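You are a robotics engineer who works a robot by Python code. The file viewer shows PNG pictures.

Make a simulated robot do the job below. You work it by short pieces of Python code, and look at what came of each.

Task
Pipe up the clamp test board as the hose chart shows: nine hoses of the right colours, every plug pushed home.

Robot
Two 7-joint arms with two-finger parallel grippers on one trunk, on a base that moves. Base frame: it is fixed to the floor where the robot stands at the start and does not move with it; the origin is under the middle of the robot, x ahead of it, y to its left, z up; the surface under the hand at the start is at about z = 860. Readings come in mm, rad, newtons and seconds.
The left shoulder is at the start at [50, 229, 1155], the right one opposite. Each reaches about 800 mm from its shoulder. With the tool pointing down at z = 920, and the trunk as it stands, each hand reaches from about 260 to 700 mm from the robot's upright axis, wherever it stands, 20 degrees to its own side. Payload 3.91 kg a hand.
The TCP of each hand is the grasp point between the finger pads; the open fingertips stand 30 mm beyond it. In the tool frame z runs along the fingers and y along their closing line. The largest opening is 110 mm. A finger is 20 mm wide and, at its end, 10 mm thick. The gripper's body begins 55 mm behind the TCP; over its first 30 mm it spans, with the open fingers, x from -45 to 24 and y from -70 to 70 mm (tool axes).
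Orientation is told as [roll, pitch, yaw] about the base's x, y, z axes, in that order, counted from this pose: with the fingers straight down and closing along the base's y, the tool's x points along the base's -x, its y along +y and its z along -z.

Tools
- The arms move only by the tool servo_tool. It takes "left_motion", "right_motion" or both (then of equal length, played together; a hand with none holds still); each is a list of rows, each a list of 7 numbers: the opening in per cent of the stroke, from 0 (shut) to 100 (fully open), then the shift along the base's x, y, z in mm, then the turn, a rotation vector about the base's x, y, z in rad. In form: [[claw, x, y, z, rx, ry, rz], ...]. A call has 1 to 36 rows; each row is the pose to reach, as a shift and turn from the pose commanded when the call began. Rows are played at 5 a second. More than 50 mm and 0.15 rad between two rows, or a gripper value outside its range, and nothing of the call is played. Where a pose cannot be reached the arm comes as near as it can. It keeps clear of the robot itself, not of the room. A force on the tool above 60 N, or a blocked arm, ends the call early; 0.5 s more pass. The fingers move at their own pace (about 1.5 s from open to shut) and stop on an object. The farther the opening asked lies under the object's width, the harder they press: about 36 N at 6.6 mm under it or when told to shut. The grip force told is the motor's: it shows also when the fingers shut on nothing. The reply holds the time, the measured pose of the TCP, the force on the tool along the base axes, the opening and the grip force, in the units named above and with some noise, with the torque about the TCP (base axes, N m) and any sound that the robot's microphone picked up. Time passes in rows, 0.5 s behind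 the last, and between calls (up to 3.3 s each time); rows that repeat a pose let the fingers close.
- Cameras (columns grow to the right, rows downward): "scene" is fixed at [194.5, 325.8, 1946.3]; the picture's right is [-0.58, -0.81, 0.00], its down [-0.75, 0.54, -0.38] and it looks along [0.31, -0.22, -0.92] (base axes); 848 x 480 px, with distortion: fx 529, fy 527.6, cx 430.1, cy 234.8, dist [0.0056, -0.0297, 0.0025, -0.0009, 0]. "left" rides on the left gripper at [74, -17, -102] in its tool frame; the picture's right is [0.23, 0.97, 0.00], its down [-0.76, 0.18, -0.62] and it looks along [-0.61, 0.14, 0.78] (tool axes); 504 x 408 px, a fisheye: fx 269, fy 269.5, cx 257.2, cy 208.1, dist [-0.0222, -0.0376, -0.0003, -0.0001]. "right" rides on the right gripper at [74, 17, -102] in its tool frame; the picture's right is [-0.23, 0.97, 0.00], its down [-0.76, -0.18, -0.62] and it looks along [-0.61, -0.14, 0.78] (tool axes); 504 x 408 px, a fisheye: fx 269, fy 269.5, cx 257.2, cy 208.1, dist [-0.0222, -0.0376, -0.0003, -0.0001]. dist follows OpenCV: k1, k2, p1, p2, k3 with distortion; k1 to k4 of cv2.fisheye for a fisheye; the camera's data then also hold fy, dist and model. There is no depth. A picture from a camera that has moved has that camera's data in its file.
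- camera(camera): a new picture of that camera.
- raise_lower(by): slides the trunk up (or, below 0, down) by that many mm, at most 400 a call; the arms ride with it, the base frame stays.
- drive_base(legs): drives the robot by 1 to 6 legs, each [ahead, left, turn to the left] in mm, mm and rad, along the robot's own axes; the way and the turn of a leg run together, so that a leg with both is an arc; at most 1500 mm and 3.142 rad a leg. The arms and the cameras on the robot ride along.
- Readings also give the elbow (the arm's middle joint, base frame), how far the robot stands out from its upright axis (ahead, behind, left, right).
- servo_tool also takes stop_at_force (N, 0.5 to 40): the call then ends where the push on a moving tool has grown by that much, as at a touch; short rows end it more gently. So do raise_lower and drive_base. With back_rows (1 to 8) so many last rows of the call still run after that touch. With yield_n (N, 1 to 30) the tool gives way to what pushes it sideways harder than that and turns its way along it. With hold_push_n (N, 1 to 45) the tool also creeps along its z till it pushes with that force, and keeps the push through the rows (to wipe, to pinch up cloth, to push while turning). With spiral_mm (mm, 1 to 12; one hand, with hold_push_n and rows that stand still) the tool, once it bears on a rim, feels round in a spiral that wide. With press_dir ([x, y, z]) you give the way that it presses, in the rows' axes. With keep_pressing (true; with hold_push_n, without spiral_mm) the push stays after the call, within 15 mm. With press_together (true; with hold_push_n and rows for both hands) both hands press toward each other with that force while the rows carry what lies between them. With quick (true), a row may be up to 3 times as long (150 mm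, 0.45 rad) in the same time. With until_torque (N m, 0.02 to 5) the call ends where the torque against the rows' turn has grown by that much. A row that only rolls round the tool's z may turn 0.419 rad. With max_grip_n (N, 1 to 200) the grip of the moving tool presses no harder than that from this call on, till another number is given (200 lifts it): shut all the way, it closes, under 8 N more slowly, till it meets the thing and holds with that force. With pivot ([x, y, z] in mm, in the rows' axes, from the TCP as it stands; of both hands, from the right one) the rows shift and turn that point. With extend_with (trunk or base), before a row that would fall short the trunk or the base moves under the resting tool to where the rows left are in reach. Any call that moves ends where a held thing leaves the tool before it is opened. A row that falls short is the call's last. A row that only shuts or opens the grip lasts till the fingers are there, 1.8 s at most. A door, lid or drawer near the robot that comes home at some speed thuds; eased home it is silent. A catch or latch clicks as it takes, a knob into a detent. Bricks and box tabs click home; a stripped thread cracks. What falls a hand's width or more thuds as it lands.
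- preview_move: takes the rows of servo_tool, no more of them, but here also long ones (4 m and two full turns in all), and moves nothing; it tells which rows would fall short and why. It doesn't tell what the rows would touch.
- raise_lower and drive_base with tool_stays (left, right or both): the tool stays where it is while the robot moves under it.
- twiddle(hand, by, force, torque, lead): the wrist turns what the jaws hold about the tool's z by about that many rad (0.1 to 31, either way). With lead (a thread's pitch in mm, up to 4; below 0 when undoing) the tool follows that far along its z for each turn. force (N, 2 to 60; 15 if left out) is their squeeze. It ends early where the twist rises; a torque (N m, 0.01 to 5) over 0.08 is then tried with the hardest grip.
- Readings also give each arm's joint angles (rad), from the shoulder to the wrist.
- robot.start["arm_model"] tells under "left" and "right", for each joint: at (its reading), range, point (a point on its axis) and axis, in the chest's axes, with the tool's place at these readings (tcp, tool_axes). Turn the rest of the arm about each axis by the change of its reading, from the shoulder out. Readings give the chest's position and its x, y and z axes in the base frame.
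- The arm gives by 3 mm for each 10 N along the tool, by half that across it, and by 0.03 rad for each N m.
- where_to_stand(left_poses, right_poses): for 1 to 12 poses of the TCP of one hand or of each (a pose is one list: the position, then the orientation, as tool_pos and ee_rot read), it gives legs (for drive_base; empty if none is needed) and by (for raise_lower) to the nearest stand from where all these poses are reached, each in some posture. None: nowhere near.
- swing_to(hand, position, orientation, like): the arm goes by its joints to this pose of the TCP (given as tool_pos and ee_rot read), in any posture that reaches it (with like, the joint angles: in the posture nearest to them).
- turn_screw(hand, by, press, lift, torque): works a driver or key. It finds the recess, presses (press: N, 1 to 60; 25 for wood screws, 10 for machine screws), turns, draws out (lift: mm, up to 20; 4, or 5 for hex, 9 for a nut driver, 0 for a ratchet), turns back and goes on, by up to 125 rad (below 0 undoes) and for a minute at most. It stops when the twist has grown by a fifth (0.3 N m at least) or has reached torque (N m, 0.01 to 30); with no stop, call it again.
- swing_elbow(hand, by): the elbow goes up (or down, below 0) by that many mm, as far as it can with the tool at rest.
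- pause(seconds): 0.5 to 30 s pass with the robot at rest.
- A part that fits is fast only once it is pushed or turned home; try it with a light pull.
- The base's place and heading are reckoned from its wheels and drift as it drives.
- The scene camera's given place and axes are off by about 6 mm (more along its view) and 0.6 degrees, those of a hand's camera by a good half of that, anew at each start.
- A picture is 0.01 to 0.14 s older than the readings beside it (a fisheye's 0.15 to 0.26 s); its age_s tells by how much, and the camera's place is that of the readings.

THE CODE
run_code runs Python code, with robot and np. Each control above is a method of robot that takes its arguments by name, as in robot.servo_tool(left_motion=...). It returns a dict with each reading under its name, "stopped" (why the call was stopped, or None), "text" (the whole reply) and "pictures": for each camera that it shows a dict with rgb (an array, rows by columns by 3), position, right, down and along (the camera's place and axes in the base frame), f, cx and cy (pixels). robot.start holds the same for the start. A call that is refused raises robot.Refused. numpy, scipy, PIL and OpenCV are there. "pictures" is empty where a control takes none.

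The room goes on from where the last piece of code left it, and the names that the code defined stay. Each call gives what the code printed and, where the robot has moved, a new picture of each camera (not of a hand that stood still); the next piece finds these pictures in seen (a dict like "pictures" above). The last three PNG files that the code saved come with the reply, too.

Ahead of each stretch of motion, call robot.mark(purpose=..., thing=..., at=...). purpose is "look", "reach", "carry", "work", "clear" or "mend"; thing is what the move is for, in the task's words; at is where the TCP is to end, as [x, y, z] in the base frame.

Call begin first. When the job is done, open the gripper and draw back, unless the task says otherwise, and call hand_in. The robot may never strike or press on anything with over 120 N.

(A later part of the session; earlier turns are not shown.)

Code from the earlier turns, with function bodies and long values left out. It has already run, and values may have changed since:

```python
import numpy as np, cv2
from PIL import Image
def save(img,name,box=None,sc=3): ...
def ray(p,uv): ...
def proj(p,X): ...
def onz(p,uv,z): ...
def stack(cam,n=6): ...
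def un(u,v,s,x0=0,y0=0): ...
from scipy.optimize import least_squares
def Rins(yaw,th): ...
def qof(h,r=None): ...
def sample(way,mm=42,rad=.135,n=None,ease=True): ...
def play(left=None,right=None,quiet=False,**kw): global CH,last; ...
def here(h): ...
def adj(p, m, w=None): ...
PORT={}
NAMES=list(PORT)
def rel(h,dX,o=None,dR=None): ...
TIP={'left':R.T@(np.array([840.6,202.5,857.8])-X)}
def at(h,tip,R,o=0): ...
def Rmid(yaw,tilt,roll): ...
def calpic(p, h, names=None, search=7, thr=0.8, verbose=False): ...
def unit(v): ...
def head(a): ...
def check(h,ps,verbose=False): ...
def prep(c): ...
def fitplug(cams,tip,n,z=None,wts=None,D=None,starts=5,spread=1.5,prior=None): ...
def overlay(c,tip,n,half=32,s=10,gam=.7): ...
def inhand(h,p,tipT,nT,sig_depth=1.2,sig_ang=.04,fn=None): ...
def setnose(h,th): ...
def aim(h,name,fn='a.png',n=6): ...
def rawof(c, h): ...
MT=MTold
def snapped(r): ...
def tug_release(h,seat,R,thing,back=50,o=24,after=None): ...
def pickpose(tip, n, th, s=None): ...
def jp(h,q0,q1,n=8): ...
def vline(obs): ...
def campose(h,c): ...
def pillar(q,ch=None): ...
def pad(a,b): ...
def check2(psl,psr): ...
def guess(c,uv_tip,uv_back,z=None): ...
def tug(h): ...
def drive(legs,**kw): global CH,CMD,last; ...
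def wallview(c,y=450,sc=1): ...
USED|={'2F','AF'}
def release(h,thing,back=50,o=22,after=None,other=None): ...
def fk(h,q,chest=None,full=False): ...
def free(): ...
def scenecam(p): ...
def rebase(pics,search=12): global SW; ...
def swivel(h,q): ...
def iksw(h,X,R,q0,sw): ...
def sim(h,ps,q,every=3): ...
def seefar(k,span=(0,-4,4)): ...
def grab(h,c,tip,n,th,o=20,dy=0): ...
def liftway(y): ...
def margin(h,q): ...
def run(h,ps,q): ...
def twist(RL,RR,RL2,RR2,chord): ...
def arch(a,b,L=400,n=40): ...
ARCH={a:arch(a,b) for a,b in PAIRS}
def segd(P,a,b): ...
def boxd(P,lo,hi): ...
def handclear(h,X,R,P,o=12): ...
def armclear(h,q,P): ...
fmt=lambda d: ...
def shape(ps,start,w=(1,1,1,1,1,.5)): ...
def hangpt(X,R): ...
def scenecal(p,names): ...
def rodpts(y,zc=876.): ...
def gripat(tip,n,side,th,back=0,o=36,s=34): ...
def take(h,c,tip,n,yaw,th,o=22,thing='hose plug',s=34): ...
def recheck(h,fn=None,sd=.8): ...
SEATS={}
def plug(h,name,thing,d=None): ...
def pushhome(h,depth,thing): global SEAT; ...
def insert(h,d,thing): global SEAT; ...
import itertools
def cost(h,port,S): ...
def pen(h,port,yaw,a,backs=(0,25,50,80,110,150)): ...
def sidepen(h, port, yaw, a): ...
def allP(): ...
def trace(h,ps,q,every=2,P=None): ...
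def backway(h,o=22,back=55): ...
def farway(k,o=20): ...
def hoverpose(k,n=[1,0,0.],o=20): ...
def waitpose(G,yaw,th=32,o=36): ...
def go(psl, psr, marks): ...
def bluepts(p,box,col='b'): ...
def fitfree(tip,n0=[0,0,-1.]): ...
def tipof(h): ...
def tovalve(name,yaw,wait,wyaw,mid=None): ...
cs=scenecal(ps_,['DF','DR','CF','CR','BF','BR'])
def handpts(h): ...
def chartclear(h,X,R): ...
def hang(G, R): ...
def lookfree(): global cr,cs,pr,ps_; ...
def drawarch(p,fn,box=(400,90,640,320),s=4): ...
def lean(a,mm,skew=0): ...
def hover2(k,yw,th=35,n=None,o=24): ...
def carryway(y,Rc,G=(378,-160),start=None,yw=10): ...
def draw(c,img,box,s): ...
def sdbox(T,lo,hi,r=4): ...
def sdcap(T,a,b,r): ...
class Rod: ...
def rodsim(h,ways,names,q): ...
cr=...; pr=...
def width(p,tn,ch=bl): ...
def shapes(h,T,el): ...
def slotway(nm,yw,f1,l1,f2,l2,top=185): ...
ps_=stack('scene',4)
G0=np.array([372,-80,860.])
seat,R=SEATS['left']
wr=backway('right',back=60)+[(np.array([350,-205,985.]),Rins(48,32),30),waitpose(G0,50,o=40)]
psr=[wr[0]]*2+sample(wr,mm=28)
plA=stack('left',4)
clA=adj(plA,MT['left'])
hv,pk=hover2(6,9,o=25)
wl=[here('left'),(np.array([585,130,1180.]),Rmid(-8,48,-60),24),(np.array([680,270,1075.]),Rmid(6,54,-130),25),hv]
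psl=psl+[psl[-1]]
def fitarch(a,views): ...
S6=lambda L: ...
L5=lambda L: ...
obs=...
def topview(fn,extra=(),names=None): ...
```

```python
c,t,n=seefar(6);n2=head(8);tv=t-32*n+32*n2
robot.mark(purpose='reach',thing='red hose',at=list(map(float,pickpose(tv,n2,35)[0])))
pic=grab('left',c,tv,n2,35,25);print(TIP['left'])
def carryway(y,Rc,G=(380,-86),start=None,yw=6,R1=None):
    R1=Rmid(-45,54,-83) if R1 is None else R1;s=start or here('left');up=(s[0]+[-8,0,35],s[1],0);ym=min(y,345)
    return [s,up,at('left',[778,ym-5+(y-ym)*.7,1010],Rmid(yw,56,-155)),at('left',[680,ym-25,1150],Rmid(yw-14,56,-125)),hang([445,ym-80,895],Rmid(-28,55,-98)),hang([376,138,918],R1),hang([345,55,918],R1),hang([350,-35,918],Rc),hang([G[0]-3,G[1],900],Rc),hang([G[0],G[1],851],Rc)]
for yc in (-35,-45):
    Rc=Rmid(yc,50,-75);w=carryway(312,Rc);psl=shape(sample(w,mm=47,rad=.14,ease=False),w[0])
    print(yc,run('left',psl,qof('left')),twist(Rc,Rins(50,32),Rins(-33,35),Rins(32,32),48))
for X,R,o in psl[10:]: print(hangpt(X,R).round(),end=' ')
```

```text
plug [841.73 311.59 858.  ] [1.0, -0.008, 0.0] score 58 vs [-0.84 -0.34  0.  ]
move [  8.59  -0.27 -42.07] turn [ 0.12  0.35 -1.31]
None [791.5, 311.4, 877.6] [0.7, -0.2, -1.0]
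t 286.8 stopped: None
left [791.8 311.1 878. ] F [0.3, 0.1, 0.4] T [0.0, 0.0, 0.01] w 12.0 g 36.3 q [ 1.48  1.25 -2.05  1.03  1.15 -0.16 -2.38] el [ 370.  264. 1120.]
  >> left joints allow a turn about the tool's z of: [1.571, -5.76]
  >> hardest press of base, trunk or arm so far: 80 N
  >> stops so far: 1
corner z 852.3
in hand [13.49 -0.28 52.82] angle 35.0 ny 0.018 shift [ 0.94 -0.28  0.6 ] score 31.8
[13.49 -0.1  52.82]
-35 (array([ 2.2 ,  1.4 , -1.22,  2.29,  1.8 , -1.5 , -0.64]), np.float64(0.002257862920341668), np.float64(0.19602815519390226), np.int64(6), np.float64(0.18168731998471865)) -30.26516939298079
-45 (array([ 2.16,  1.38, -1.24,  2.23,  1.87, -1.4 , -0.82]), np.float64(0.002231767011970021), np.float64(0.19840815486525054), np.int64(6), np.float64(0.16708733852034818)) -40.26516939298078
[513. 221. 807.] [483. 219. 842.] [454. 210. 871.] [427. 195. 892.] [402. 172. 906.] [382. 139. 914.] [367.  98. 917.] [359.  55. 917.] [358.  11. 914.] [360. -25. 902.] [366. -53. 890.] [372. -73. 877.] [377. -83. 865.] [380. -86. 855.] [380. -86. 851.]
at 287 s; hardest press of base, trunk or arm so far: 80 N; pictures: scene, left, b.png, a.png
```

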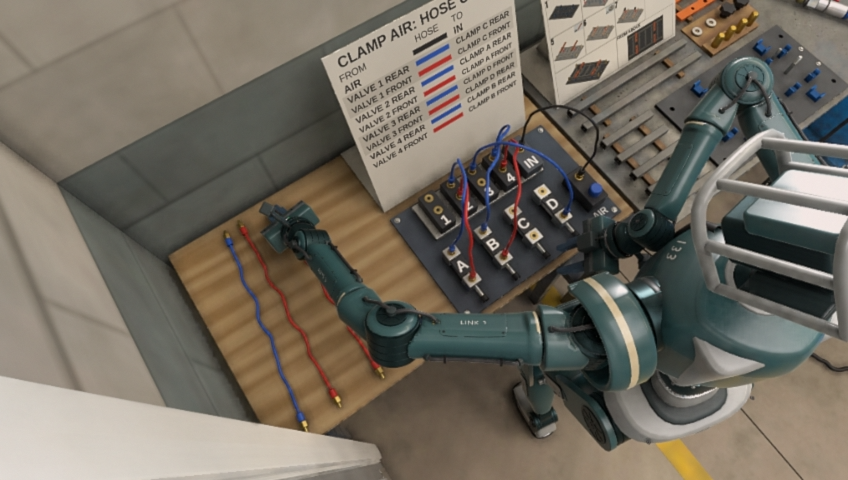

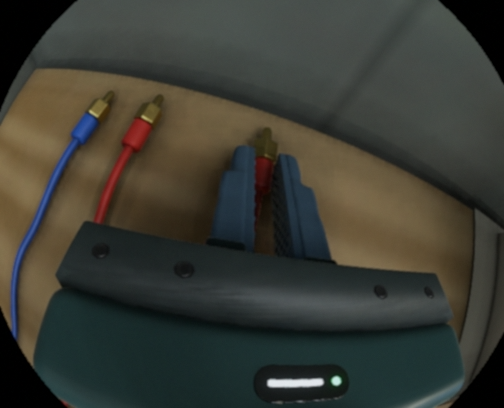

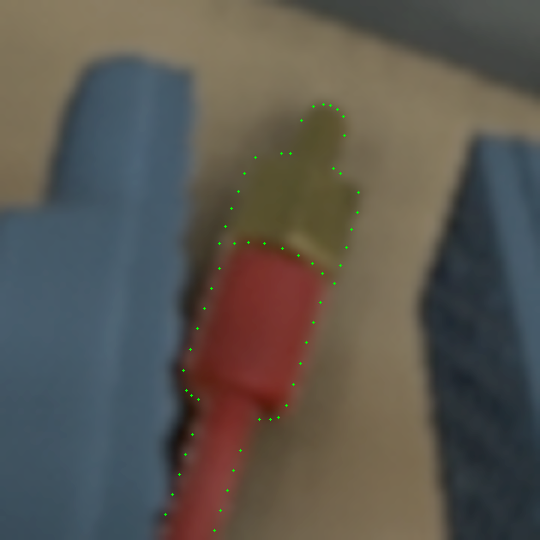

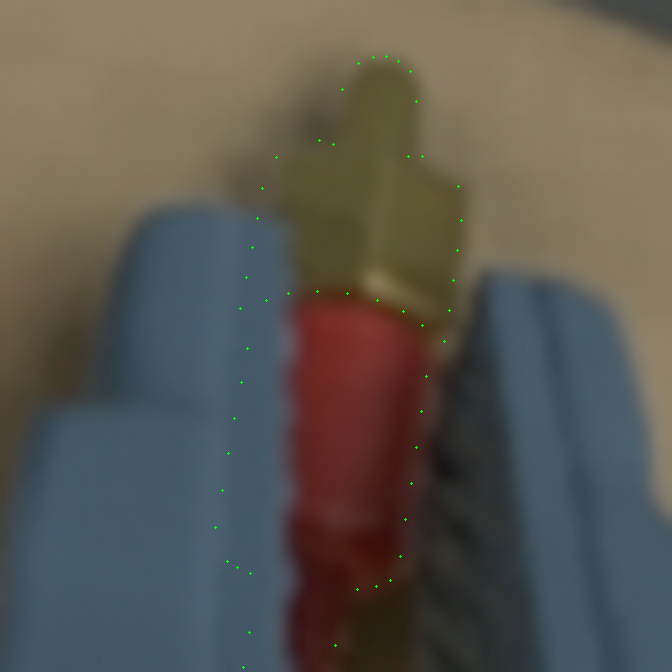

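```python
Rc=Rmid(-42,50,-75);w=carryway(312,Rc,G=(381,-86));psl=shape(sample(w,mm=47,rad=.14,ease=False),w[0])
def lookfree(box=(490,215,580,305)):
    global ps_,pr,cs,cr
    a=robot.camera(camera='right')['pictures']['right'];ps_=stack('scene',3);pr=stack('right',3)
    cs=scenecam(ps_);cr,_=calpic(pr,'right',free(),verbose=True)
    save(np.hstack([a['rgb'][70:270,180:360],pr['rgb'][70:270,180:360]]),'a.png',None,4)
    save((255*(ps_['rgb']/255.)**.7).astype(np.uint8),'b.png',box,8)
if check('left',psl):
    robot.mark(purpose='carry',thing='red hose',at=list(map(float,psl[-1][0])))
    r=play(psl+[psl[-1]]);lookfree()
```

```text
left 25 rows; err 0.0 pillar 119 elbow z min 1122 end q [ 2.17  1.39 -1.23  2.24  1.85 -1.43 -0.77] el [ 323.  293. 1189.] | every row is in reach
t 292.2 stopped: None
left [ 487.7  -42.5 1245.7] F [0.0, 0.0, -0.7] T [0.02, -0.01, -0.01] w 12.0 g 35.9 q [ 2.18  1.38 -1.24  2.24  1.84 -1.43 -0.76] el [ 324.  291. 1192.]
  >> left joints allow a turn about the tool's z of: [2.269, -3.665]
  >> hardest press of base, trunk or arm so far: 80 N
  >> stops so far: 1
cal ['CR'] [ 0.63 -0.92  1.   -0.01 -1.79 -1.66] rms px 0.10
at 292 s; hardest press of base, trunk or arm so far: 80 N; pictures: scene, left, a.png, b.png
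```

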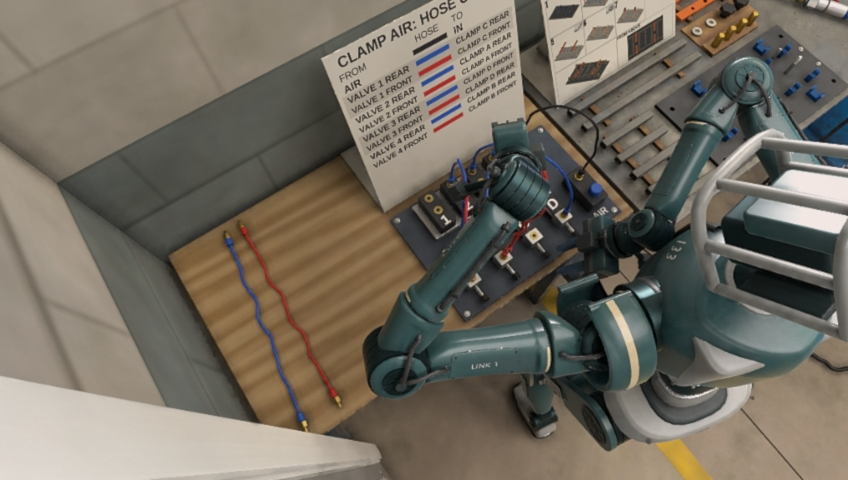

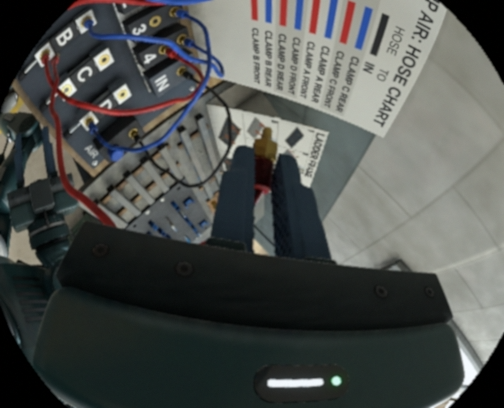

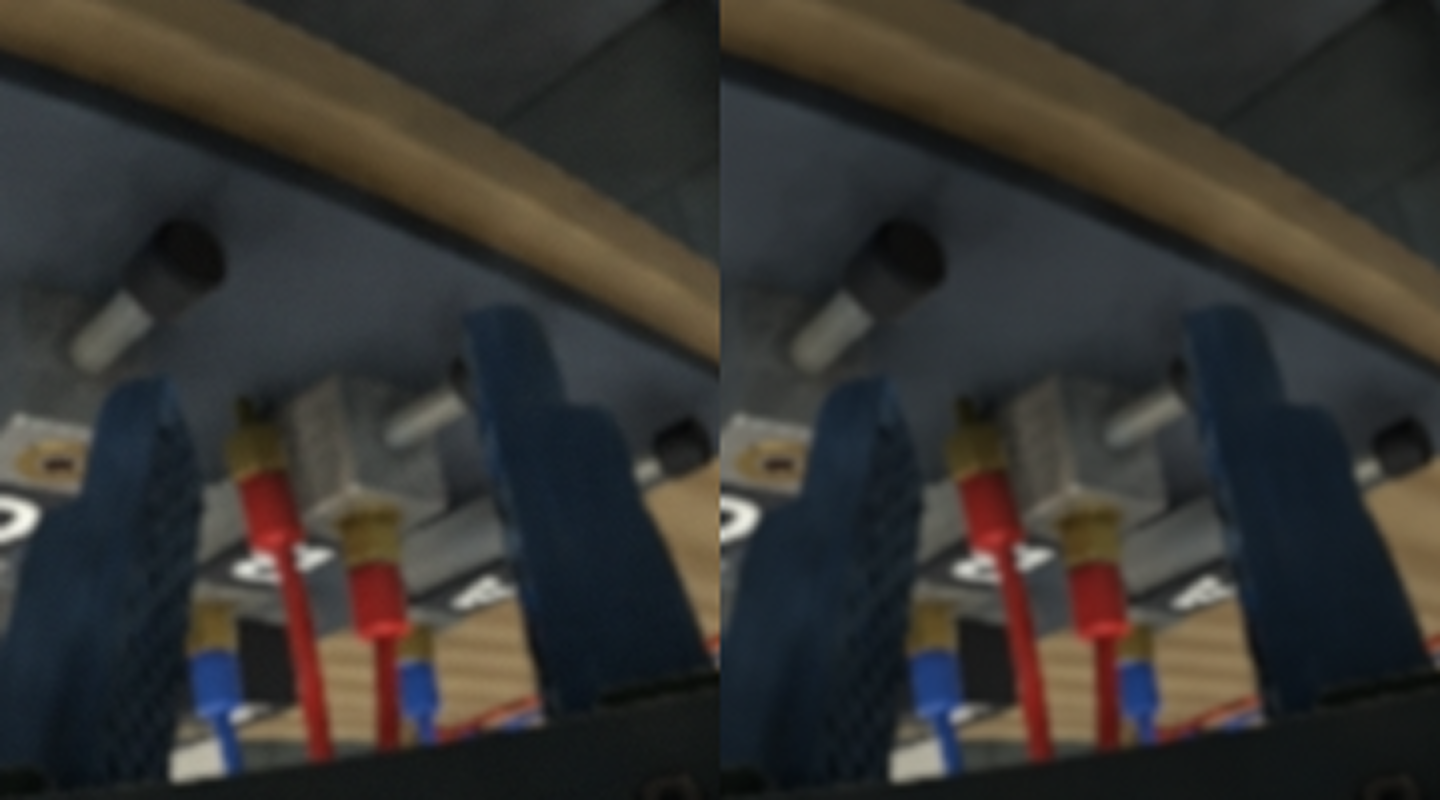

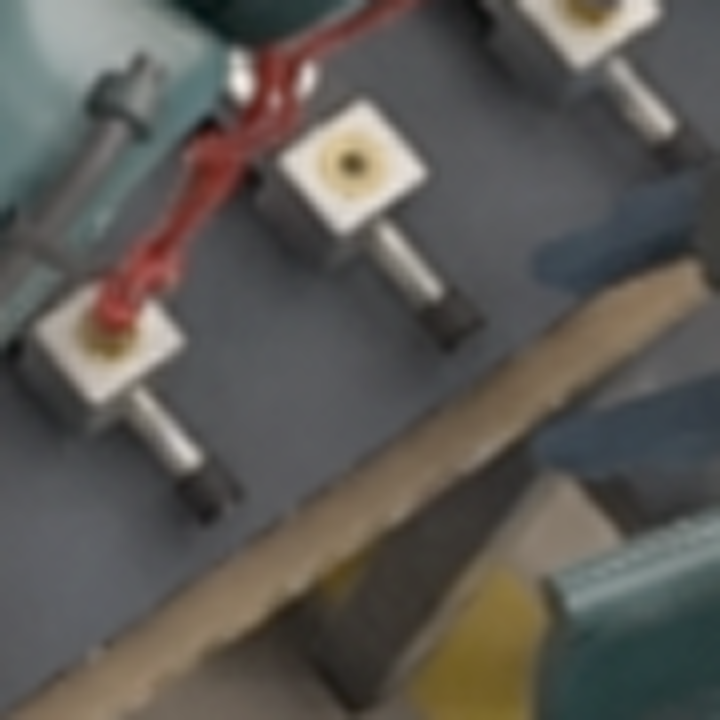

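```python
t0_=onz(cr,[un(250,400,4,180,70)],860.)[0];print(t0_)
t,n,s=fitplug([cr],t0_,unit([.05,0,-1]),starts=8,spread=1.5,prior=lambda t,n:.5*((t[2]-860)/.7)**2+.5*((n[0]/.15)**2+(n[1]/.15)**2));print(t,n,s)
Image.fromarray(np.hstack([overlay(cr,t,n,40,9),overlay(cs,t,n,20,18)])).save('a.png')
pl=stack('left',3);save(pl['rgb'],'b.png',(10,0,230,230),5)
```

```text
431.50379629653264
[383.96 407.   860.49] [-0.88  0.46 -0.12] 35.12773403970418
at 292 s; hardest press of base, trunk or arm so far: 80 N; pictures: a.png, b.png
```

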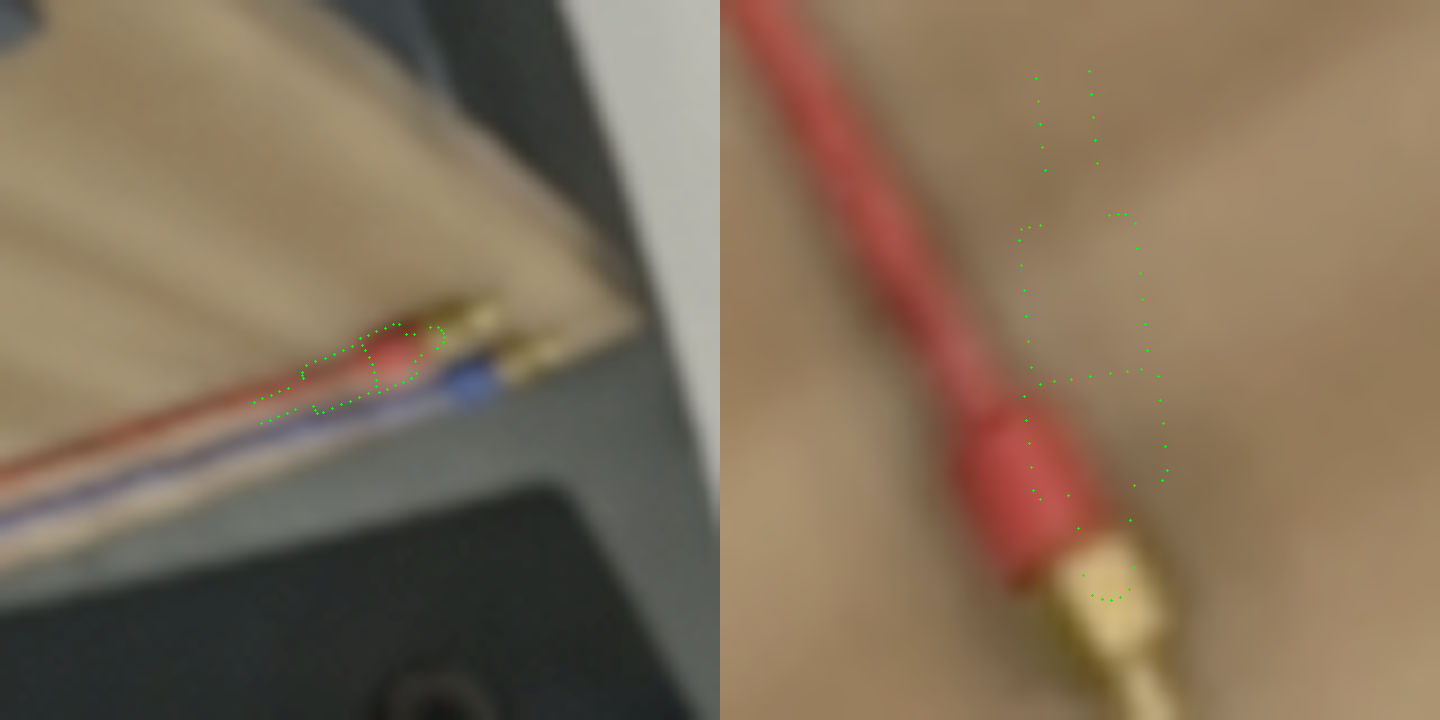

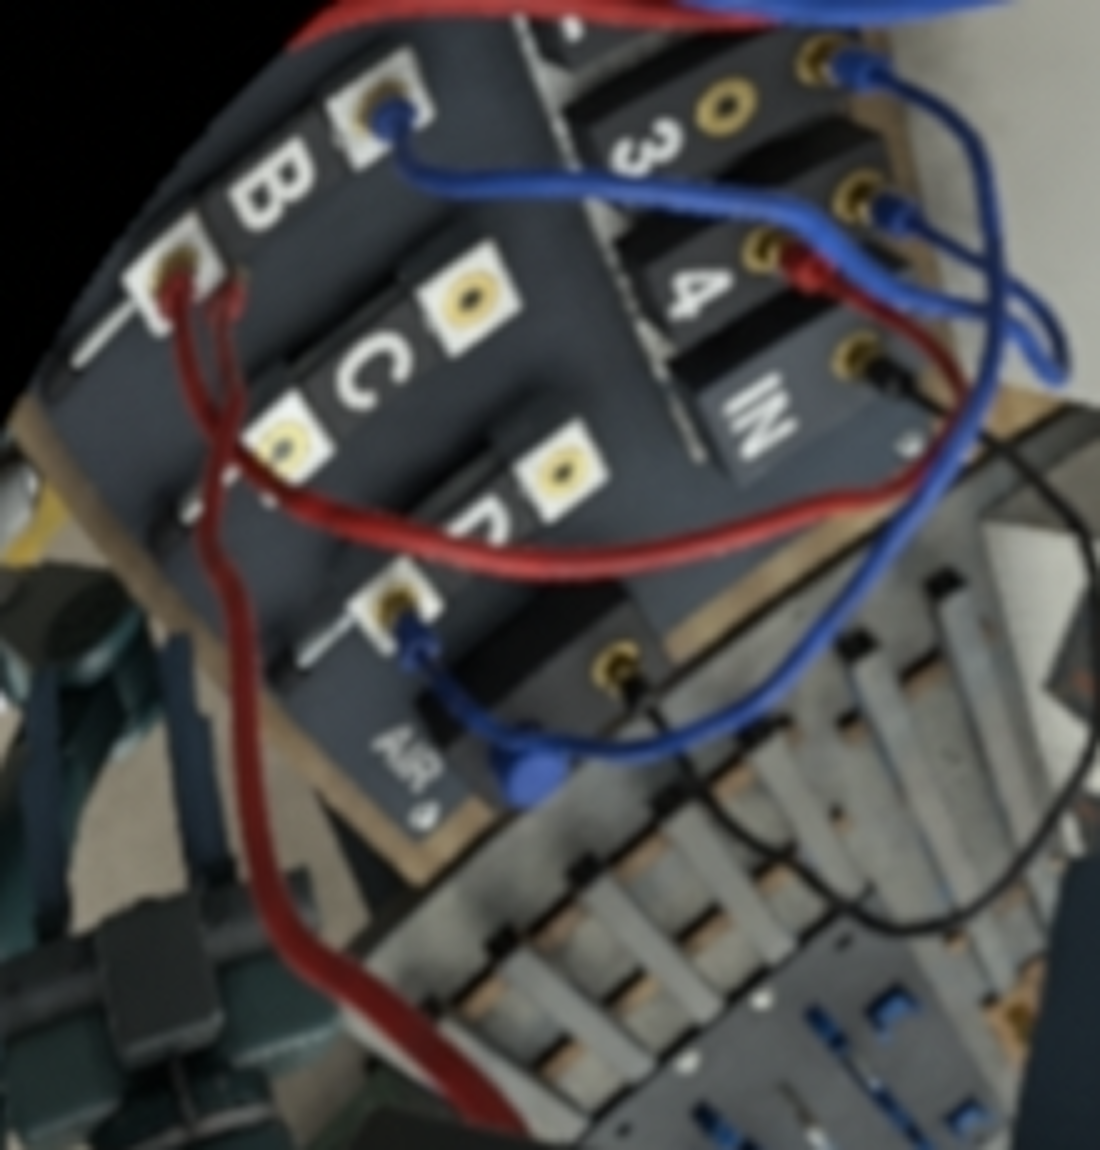

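```python
t0_=np.ravel(onz(cr,[un(250,400,4,180,70)],860.));print(t0_)
cl=adj(pl,MT['left'])
t,n,s=fitplug([cr,cl],t0_,unit([.1,.05,-1]),wts=[1,.4],starts=8,spread=1.5,prior=lambda t,n:.5*((t[2]-860)/1)**2);print(t,n,s)
Image.fromarray(np.hstack([overlay(cr,t,n,40,9),overlay(cl,t,n,20,18)])).save('a.png')
for uvl,uvs in (((210,520),None),((240,700),None)): print(ray(cl,un(*uvl,5,10,0)))
print(tipof('left'))
```

```text
[431.5  -59.56 860.  ]
[429.73 -63.94 861.42] [ 0.1  -0.09 -0.99] 87.18424456241057
[-0.15 -0.44 -0.88]
[-0.21 -0.55 -0.81]
[ 524.18  -55.54 1209.25]
at 292 s; hardest press of base, trunk or arm so far: 80 N; pictures: a.png
```

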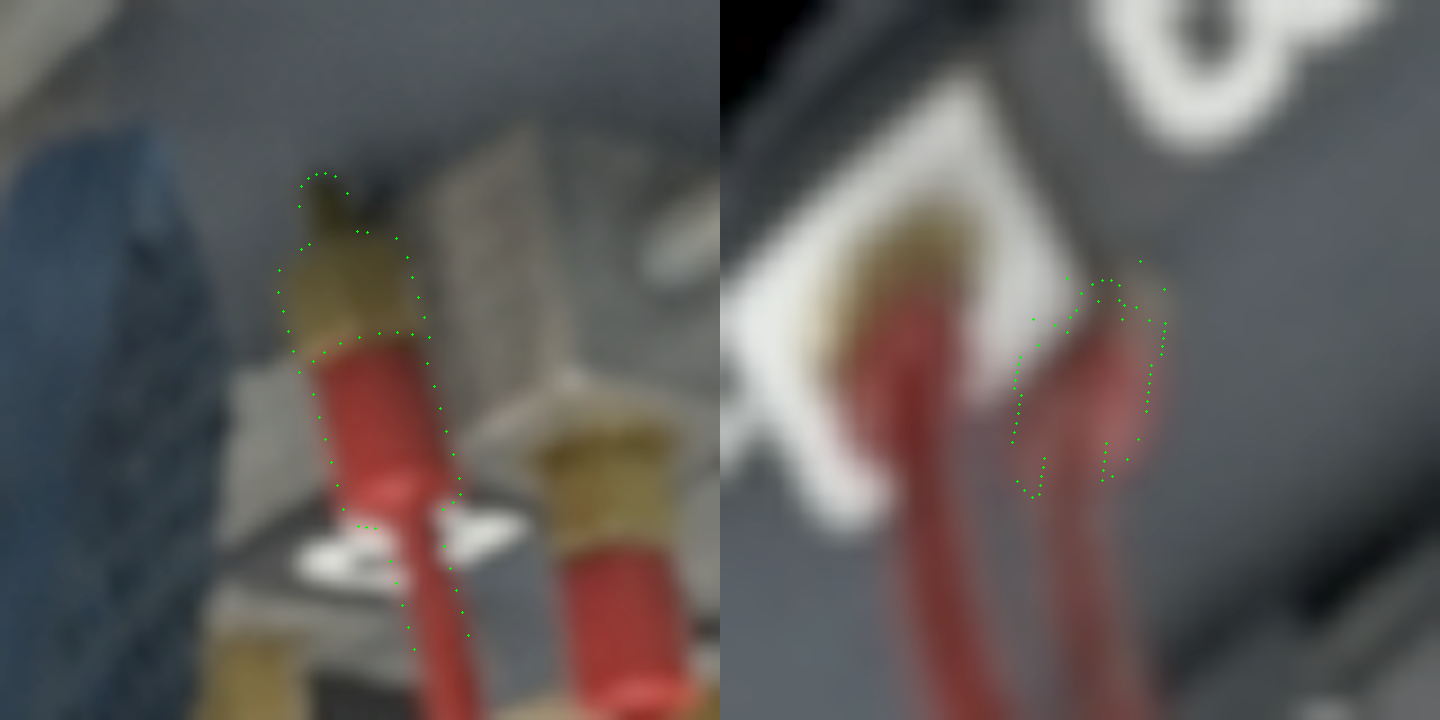

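```python
psl=[rel('left',np.array([-27,-11,4.5])*k) for k in (.08,.22,.4,.58,.76,.9,1,1)]
robot.mark(purpose='mend',thing='red hose',at=list(map(float,psl[-1][0])));r=play(psl);lookfree()
```

```text
t 293.9 stopped: None
left [ 460.4  -52.5 1251.4] F [-0.7, 0.0, -0.4] T [0.03, -0.05, -0.02] w 12.0 g 36.3 q [ 2.21  1.35 -1.2   2.29  1.88 -1.47 -0.66] el [ 325.  286. 1196.]
  >> left joints allow a turn about the tool's z of: [2.269, -3.665]
  >> hardest press of base, trunk or arm so far: 80 N
  >> stops so far: 1
cal ['CR'] [ 0.61 -0.98  0.87 -0.06 -1.62 -1.72] rms px 0.10
at 294 s; hardest press of base, trunk or arm so far: 80 N; pictures: scene, left, a.png, b.png
```

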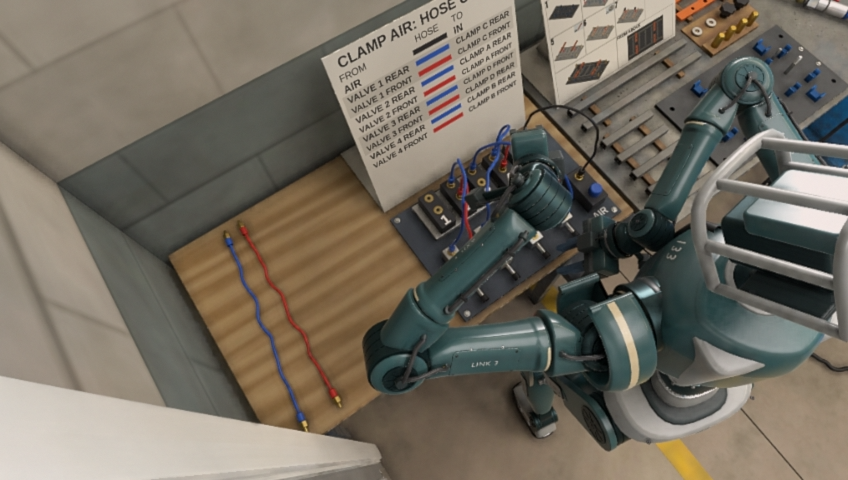

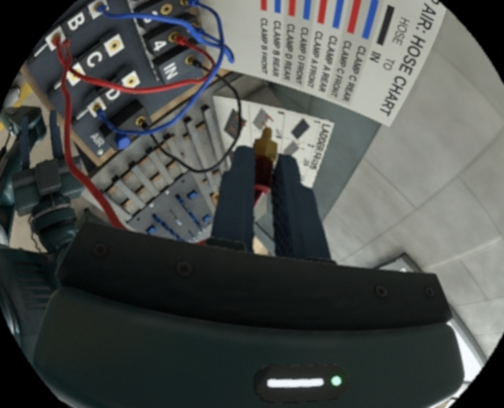

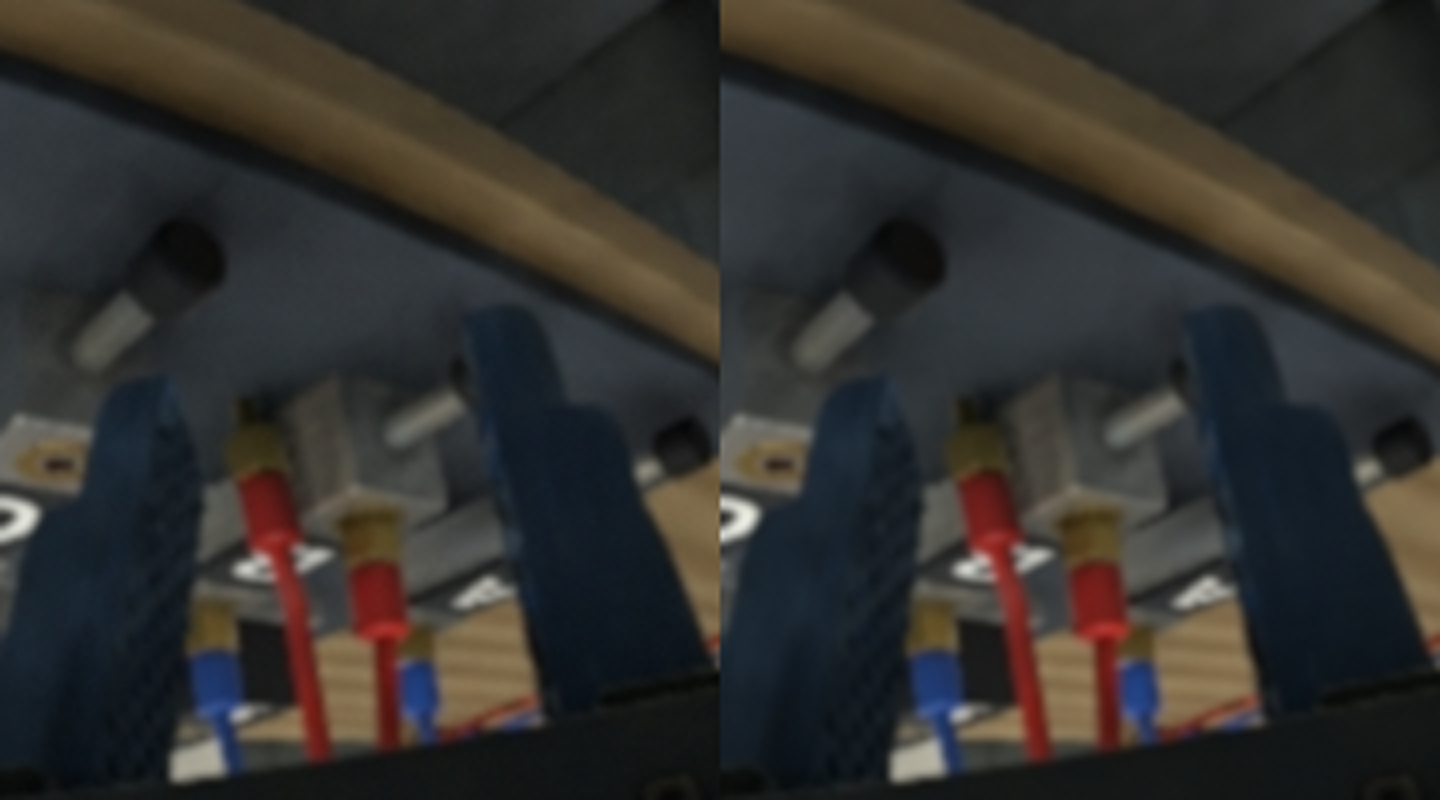

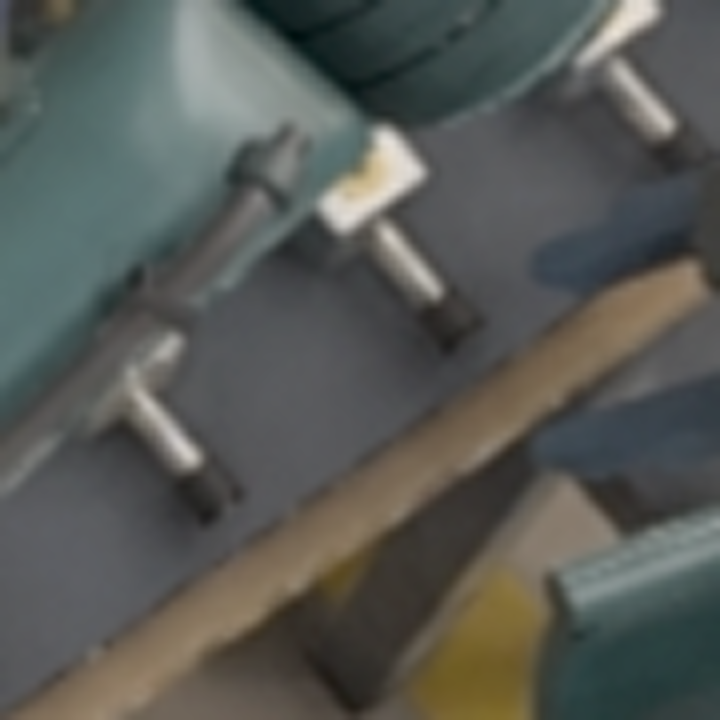

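```python
pl2=stack('left',6);cl2=adj(pl2,MT['left'])
g=lambda im:(255*(im/255.)**.7).astype(np.uint8)
a=cv2.resize(g(pl['rgb'])[30:170,25:115],None,fx=9,fy=9,interpolation=cv2.INTER_LANCZOS4);b=cv2.resize(g(pl2['rgb'])[15:155,35:125],None,fx=9,fy=9,interpolation=cv2.INTER_LANCZOS4)
Image.fromarray(np.hstack([a,b])).save('a.png');print(cl['position'],cl2['position'])
save(g(pr['rgb']),'b.png',(190,150,330,270),9)
```

```text
[ 454.29   72.53 1282.92] [ 426.79   61.94 1287.22]
at 294 s; hardest press of base, trunk or arm so far: 80 N; pictures: a.png, b.png
```

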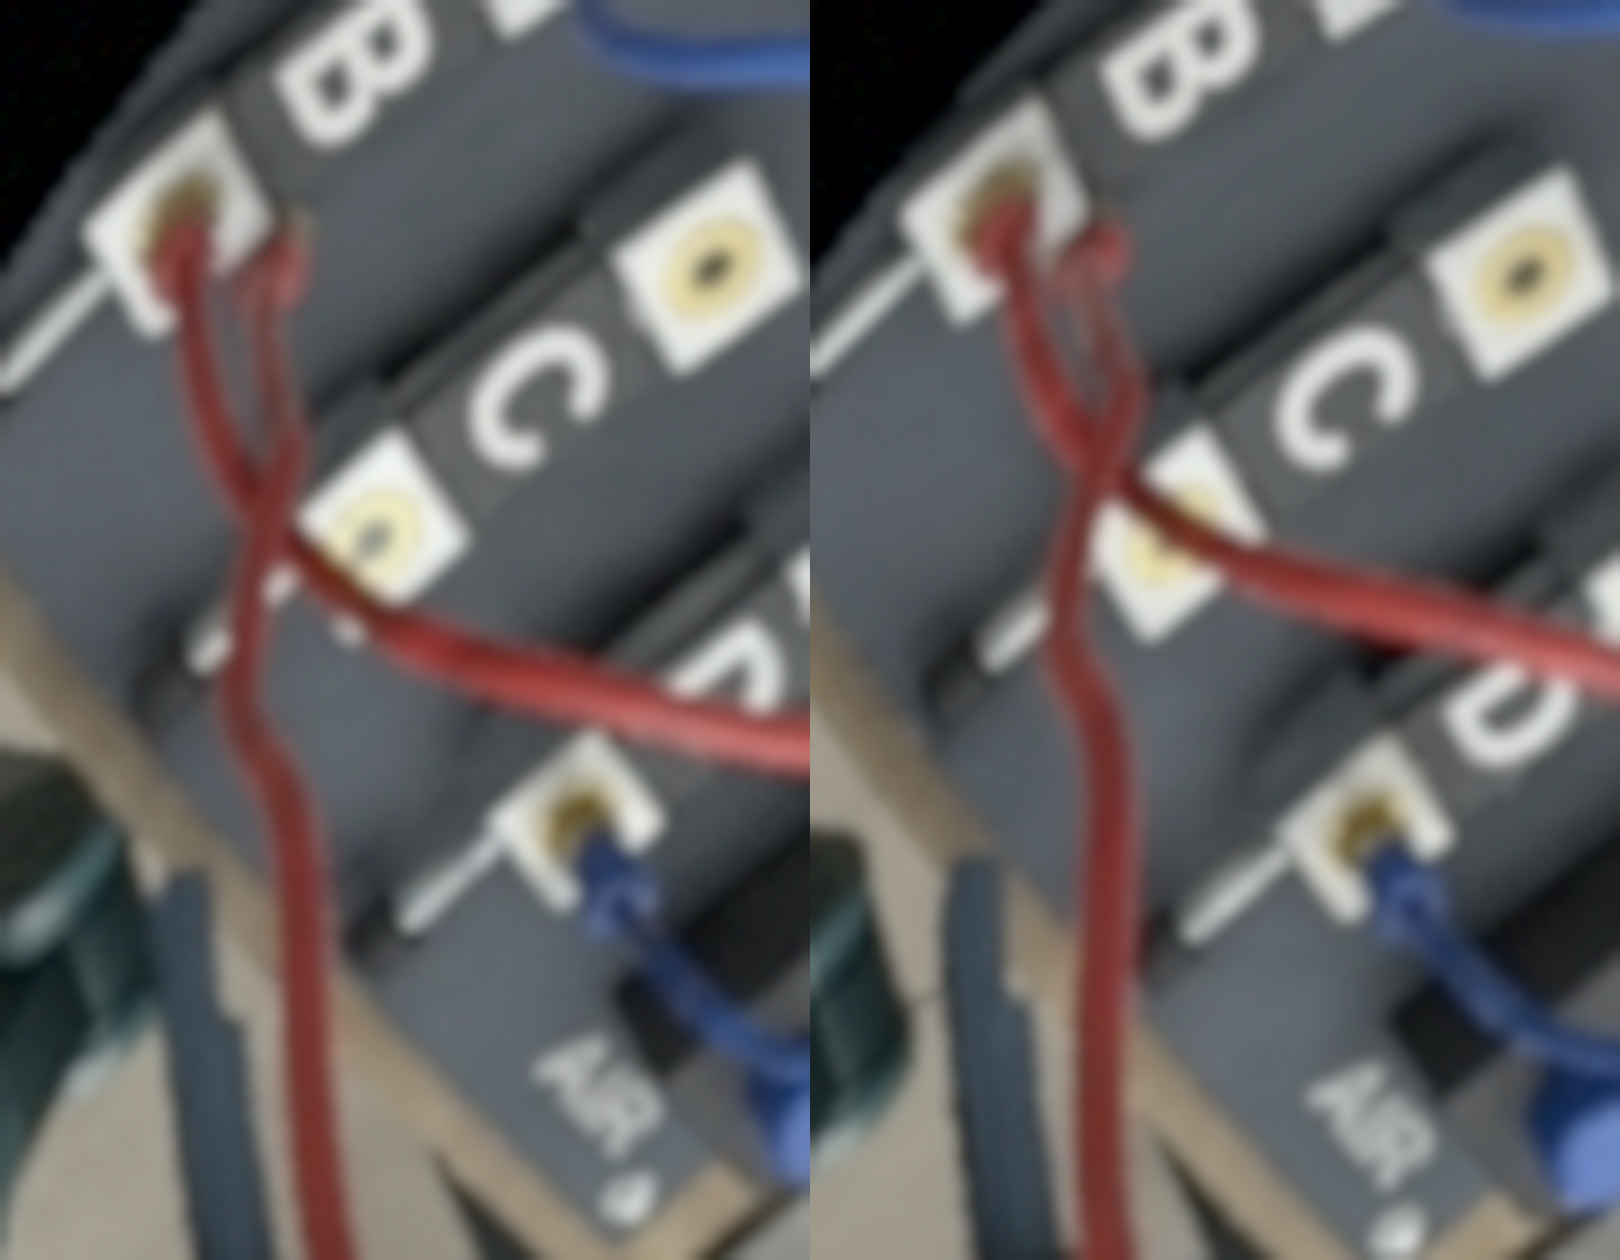

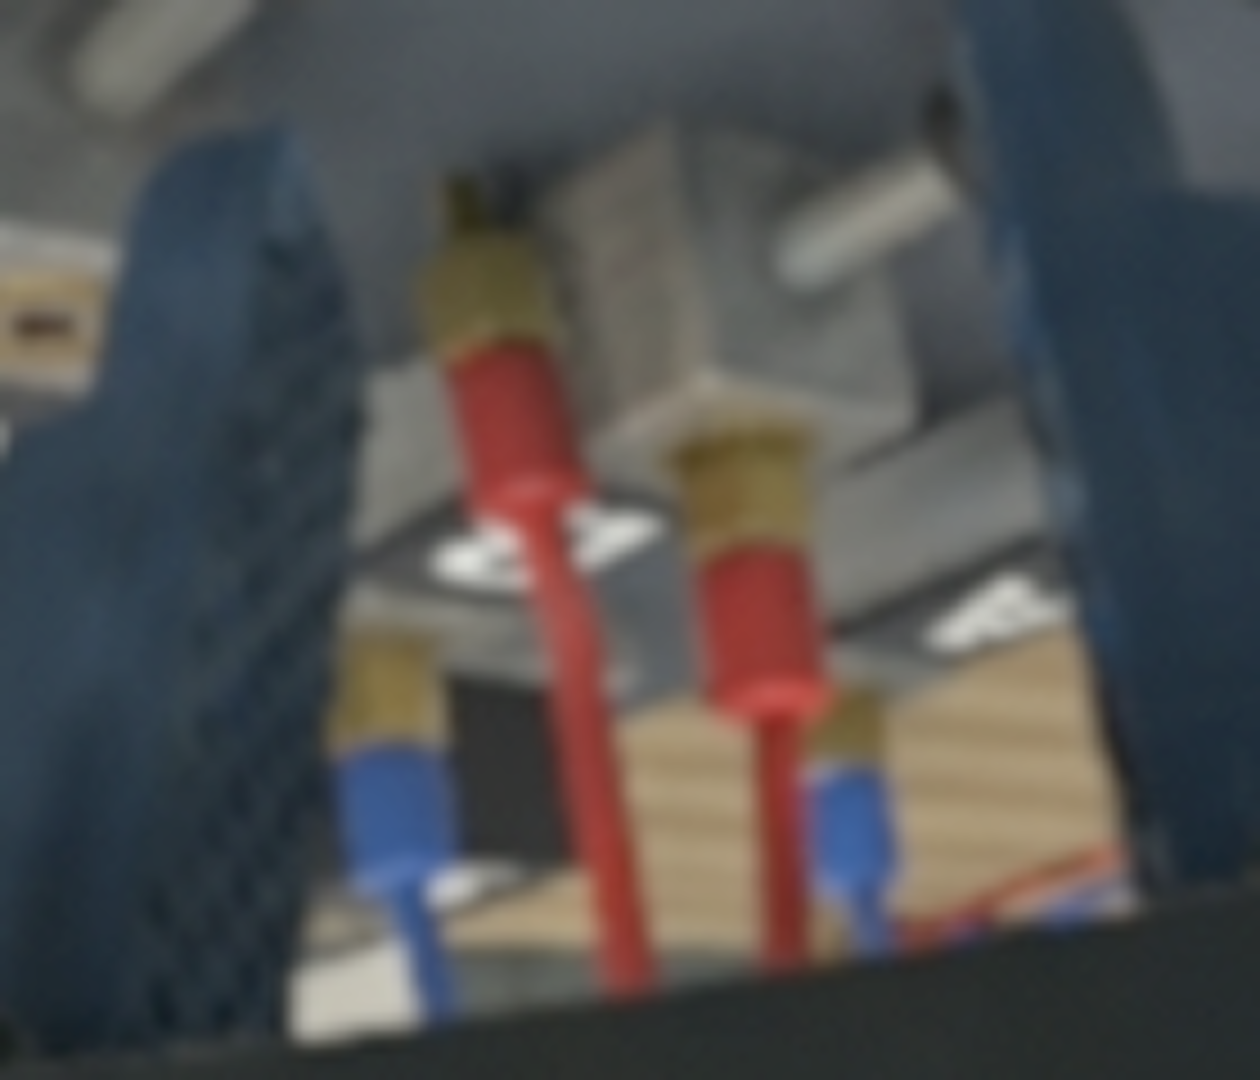

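```python
Rt=Rmid(-50,58,-78)
w=[here('left'),hang([420,-58,880],Rc),hang([432,-50,985],Rt),hang([425,-52,1050],Rt),hang([385,-76,1050],Rt),hang([371,-84,985],Rt),hang([371,-84,851],Rc)]
psl=shape(sample(w,mm=30,ease=False),w[0])
for X,R,o in psl: print(hangpt(X,R).round(),end=' ')
print();q=trace('left',psl,qof('left'),3);check('left',psl)
```

```text
[358. -94. 856.] [367. -89. 858.] [379. -81. 863.] [392. -73. 872.] [406. -65. 887.] [418. -59. 906.] [426. -54. 930.] [429. -52. 956.] [430. -52. 984.] [ 425.  -54. 1007.] [ 416.  -59. 1025.] [ 406.  -64. 1032.] [ 395.  -70. 1029.] [ 384.  -77. 1015.] [376. -83. 994.] [372. -86. 968.] [370. -87. 941.] [370. -87. 913.] [370. -87. 891.] [370. -86. 873.] [371. -85. 861.] [371. -84. 853.] [371. -84. 851.] 
  0 [ 464.  -48. 1251.] [ 2.21  1.36 -1.2   2.29  1.88 -1.46 -0.69] e0 m0.23 dq0.03 el [ 325.  290. 1196.] fing 143
  3 [ 499.  -29. 1268.] [ 2.18  1.37 -1.22  2.15  1.87 -1.46 -0.84] e0 m0.36 dq0.06 el [ 326.  290. 1193.] fing 143
  6 [ 536.  -20. 1326.] [ 2.2   1.26 -1.2   1.89  1.89 -1.48 -1.04] e0 m0.53 dq0.09 el [ 347.  274. 1213.] fing 198
  9 [ 537.  -30. 1404.] [ 2.3   1.08 -1.16  1.63  1.91 -1.56 -1.13] e0 m0.45 dq0.07 el [ 368.  242. 1254.] up 197
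  12 [ 507.  -48. 1426.] [ 2.36  1.02 -1.14  1.63  1.93 -1.59 -1.05] e0 m0.41 dq0.04 el [ 368.  232. 1272.] up 200
  15 [ 483.  -58. 1365.] [ 2.31  1.15 -1.15  1.92  1.94 -1.52 -0.9 ] e0 m0.49 dq0.10 el [ 356.  256. 1244.] up 201
  18 [ 478.  -48. 1286.] [ 2.24  1.31 -1.2   2.16  1.9  -1.46 -0.79] e0 m0.35 dq0.07 el [ 334.  283. 1207.] fing 170
  21 [ 477.  -38. 1248.] [ 2.2   1.39 -1.23  2.26  1.87 -1.44 -0.76] e0 m0.25 dq0.02 el [ 319.  294. 1189.] fing 133
  22 [ 477.  -38. 1246.] [ 2.19  1.4  -1.23  2.27  1.87 -1.44 -0.75] e0 m0.25 dq0.01 el [ 318.  295. 1188.] fing 131
left 23 rows; err 0.0 pillar 152 elbow z min 1188 end q [ 2.19  1.4  -1.23  2.27  1.87 -1.44 -0.75] el [ 318.  295. 1188.] | every row is in reach
at 294 s; hardest press of base, trunk or arm so far: 80 N; pictures: scene
```

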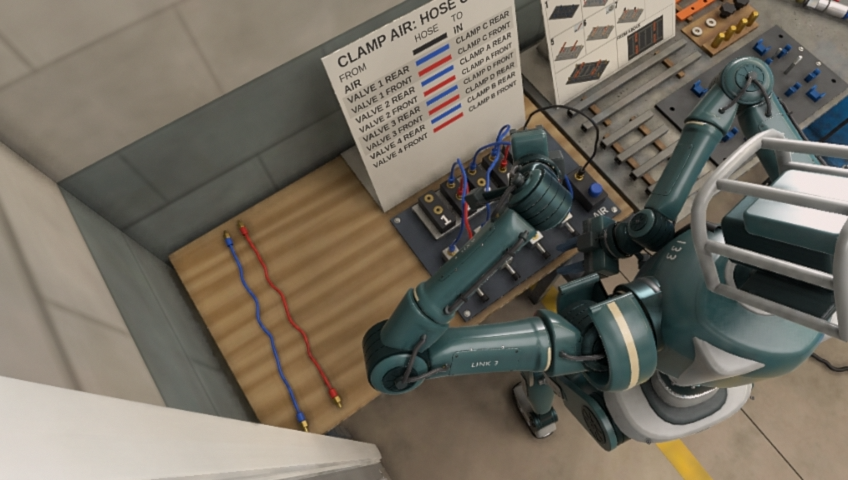

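```python
w=[here('left'),hang([420,-58,880],Rc),hang([432,-50,1000],Rt),hang([425,-52,1075],Rt),hang([383,-76,1075],Rt),hang([370,-84,1000],Rt),hang([370,-84,851],Rc)]
psl=shape(sample(w,mm=30,ease=False),w[0])
if check('left',psl):
    robot.mark(purpose='mend',thing='red hose',at=list(map(float,psl[-1][0])));r=play(psl+[psl[-1]]);lookfree()
```

```text
left 24 rows; err 0.0 pillar 152 elbow z min 1188 end q [ 2.2   1.4  -1.23  2.27  1.87 -1.44 -0.75] el [ 318.  295. 1188.] | every row is in reach
t 299.2 stopped: None
left [ 475.6  -38.2 1246.2] F [-0.1, 0.1, 0.3] T [0.03, -0.03, 0.02] w 12.0 g 36.1 q [ 2.14  1.39 -1.17  2.27  1.86 -1.45 -0.73] el [ 320.  294. 1188.]
  >> left joints allow a turn about the tool's z of: [2.269, -3.665]
  >> hardest press of base, trunk or arm so far: 80 N
  >> stops so far: 1
cal ['CR'] [ 0.63 -1.03  0.92 -0.06 -1.71 -1.79] rms px 0.10
at 300 s; hardest press of base, trunk or arm so far: 80 N; pictures: scene, left, a.png, b.png
```

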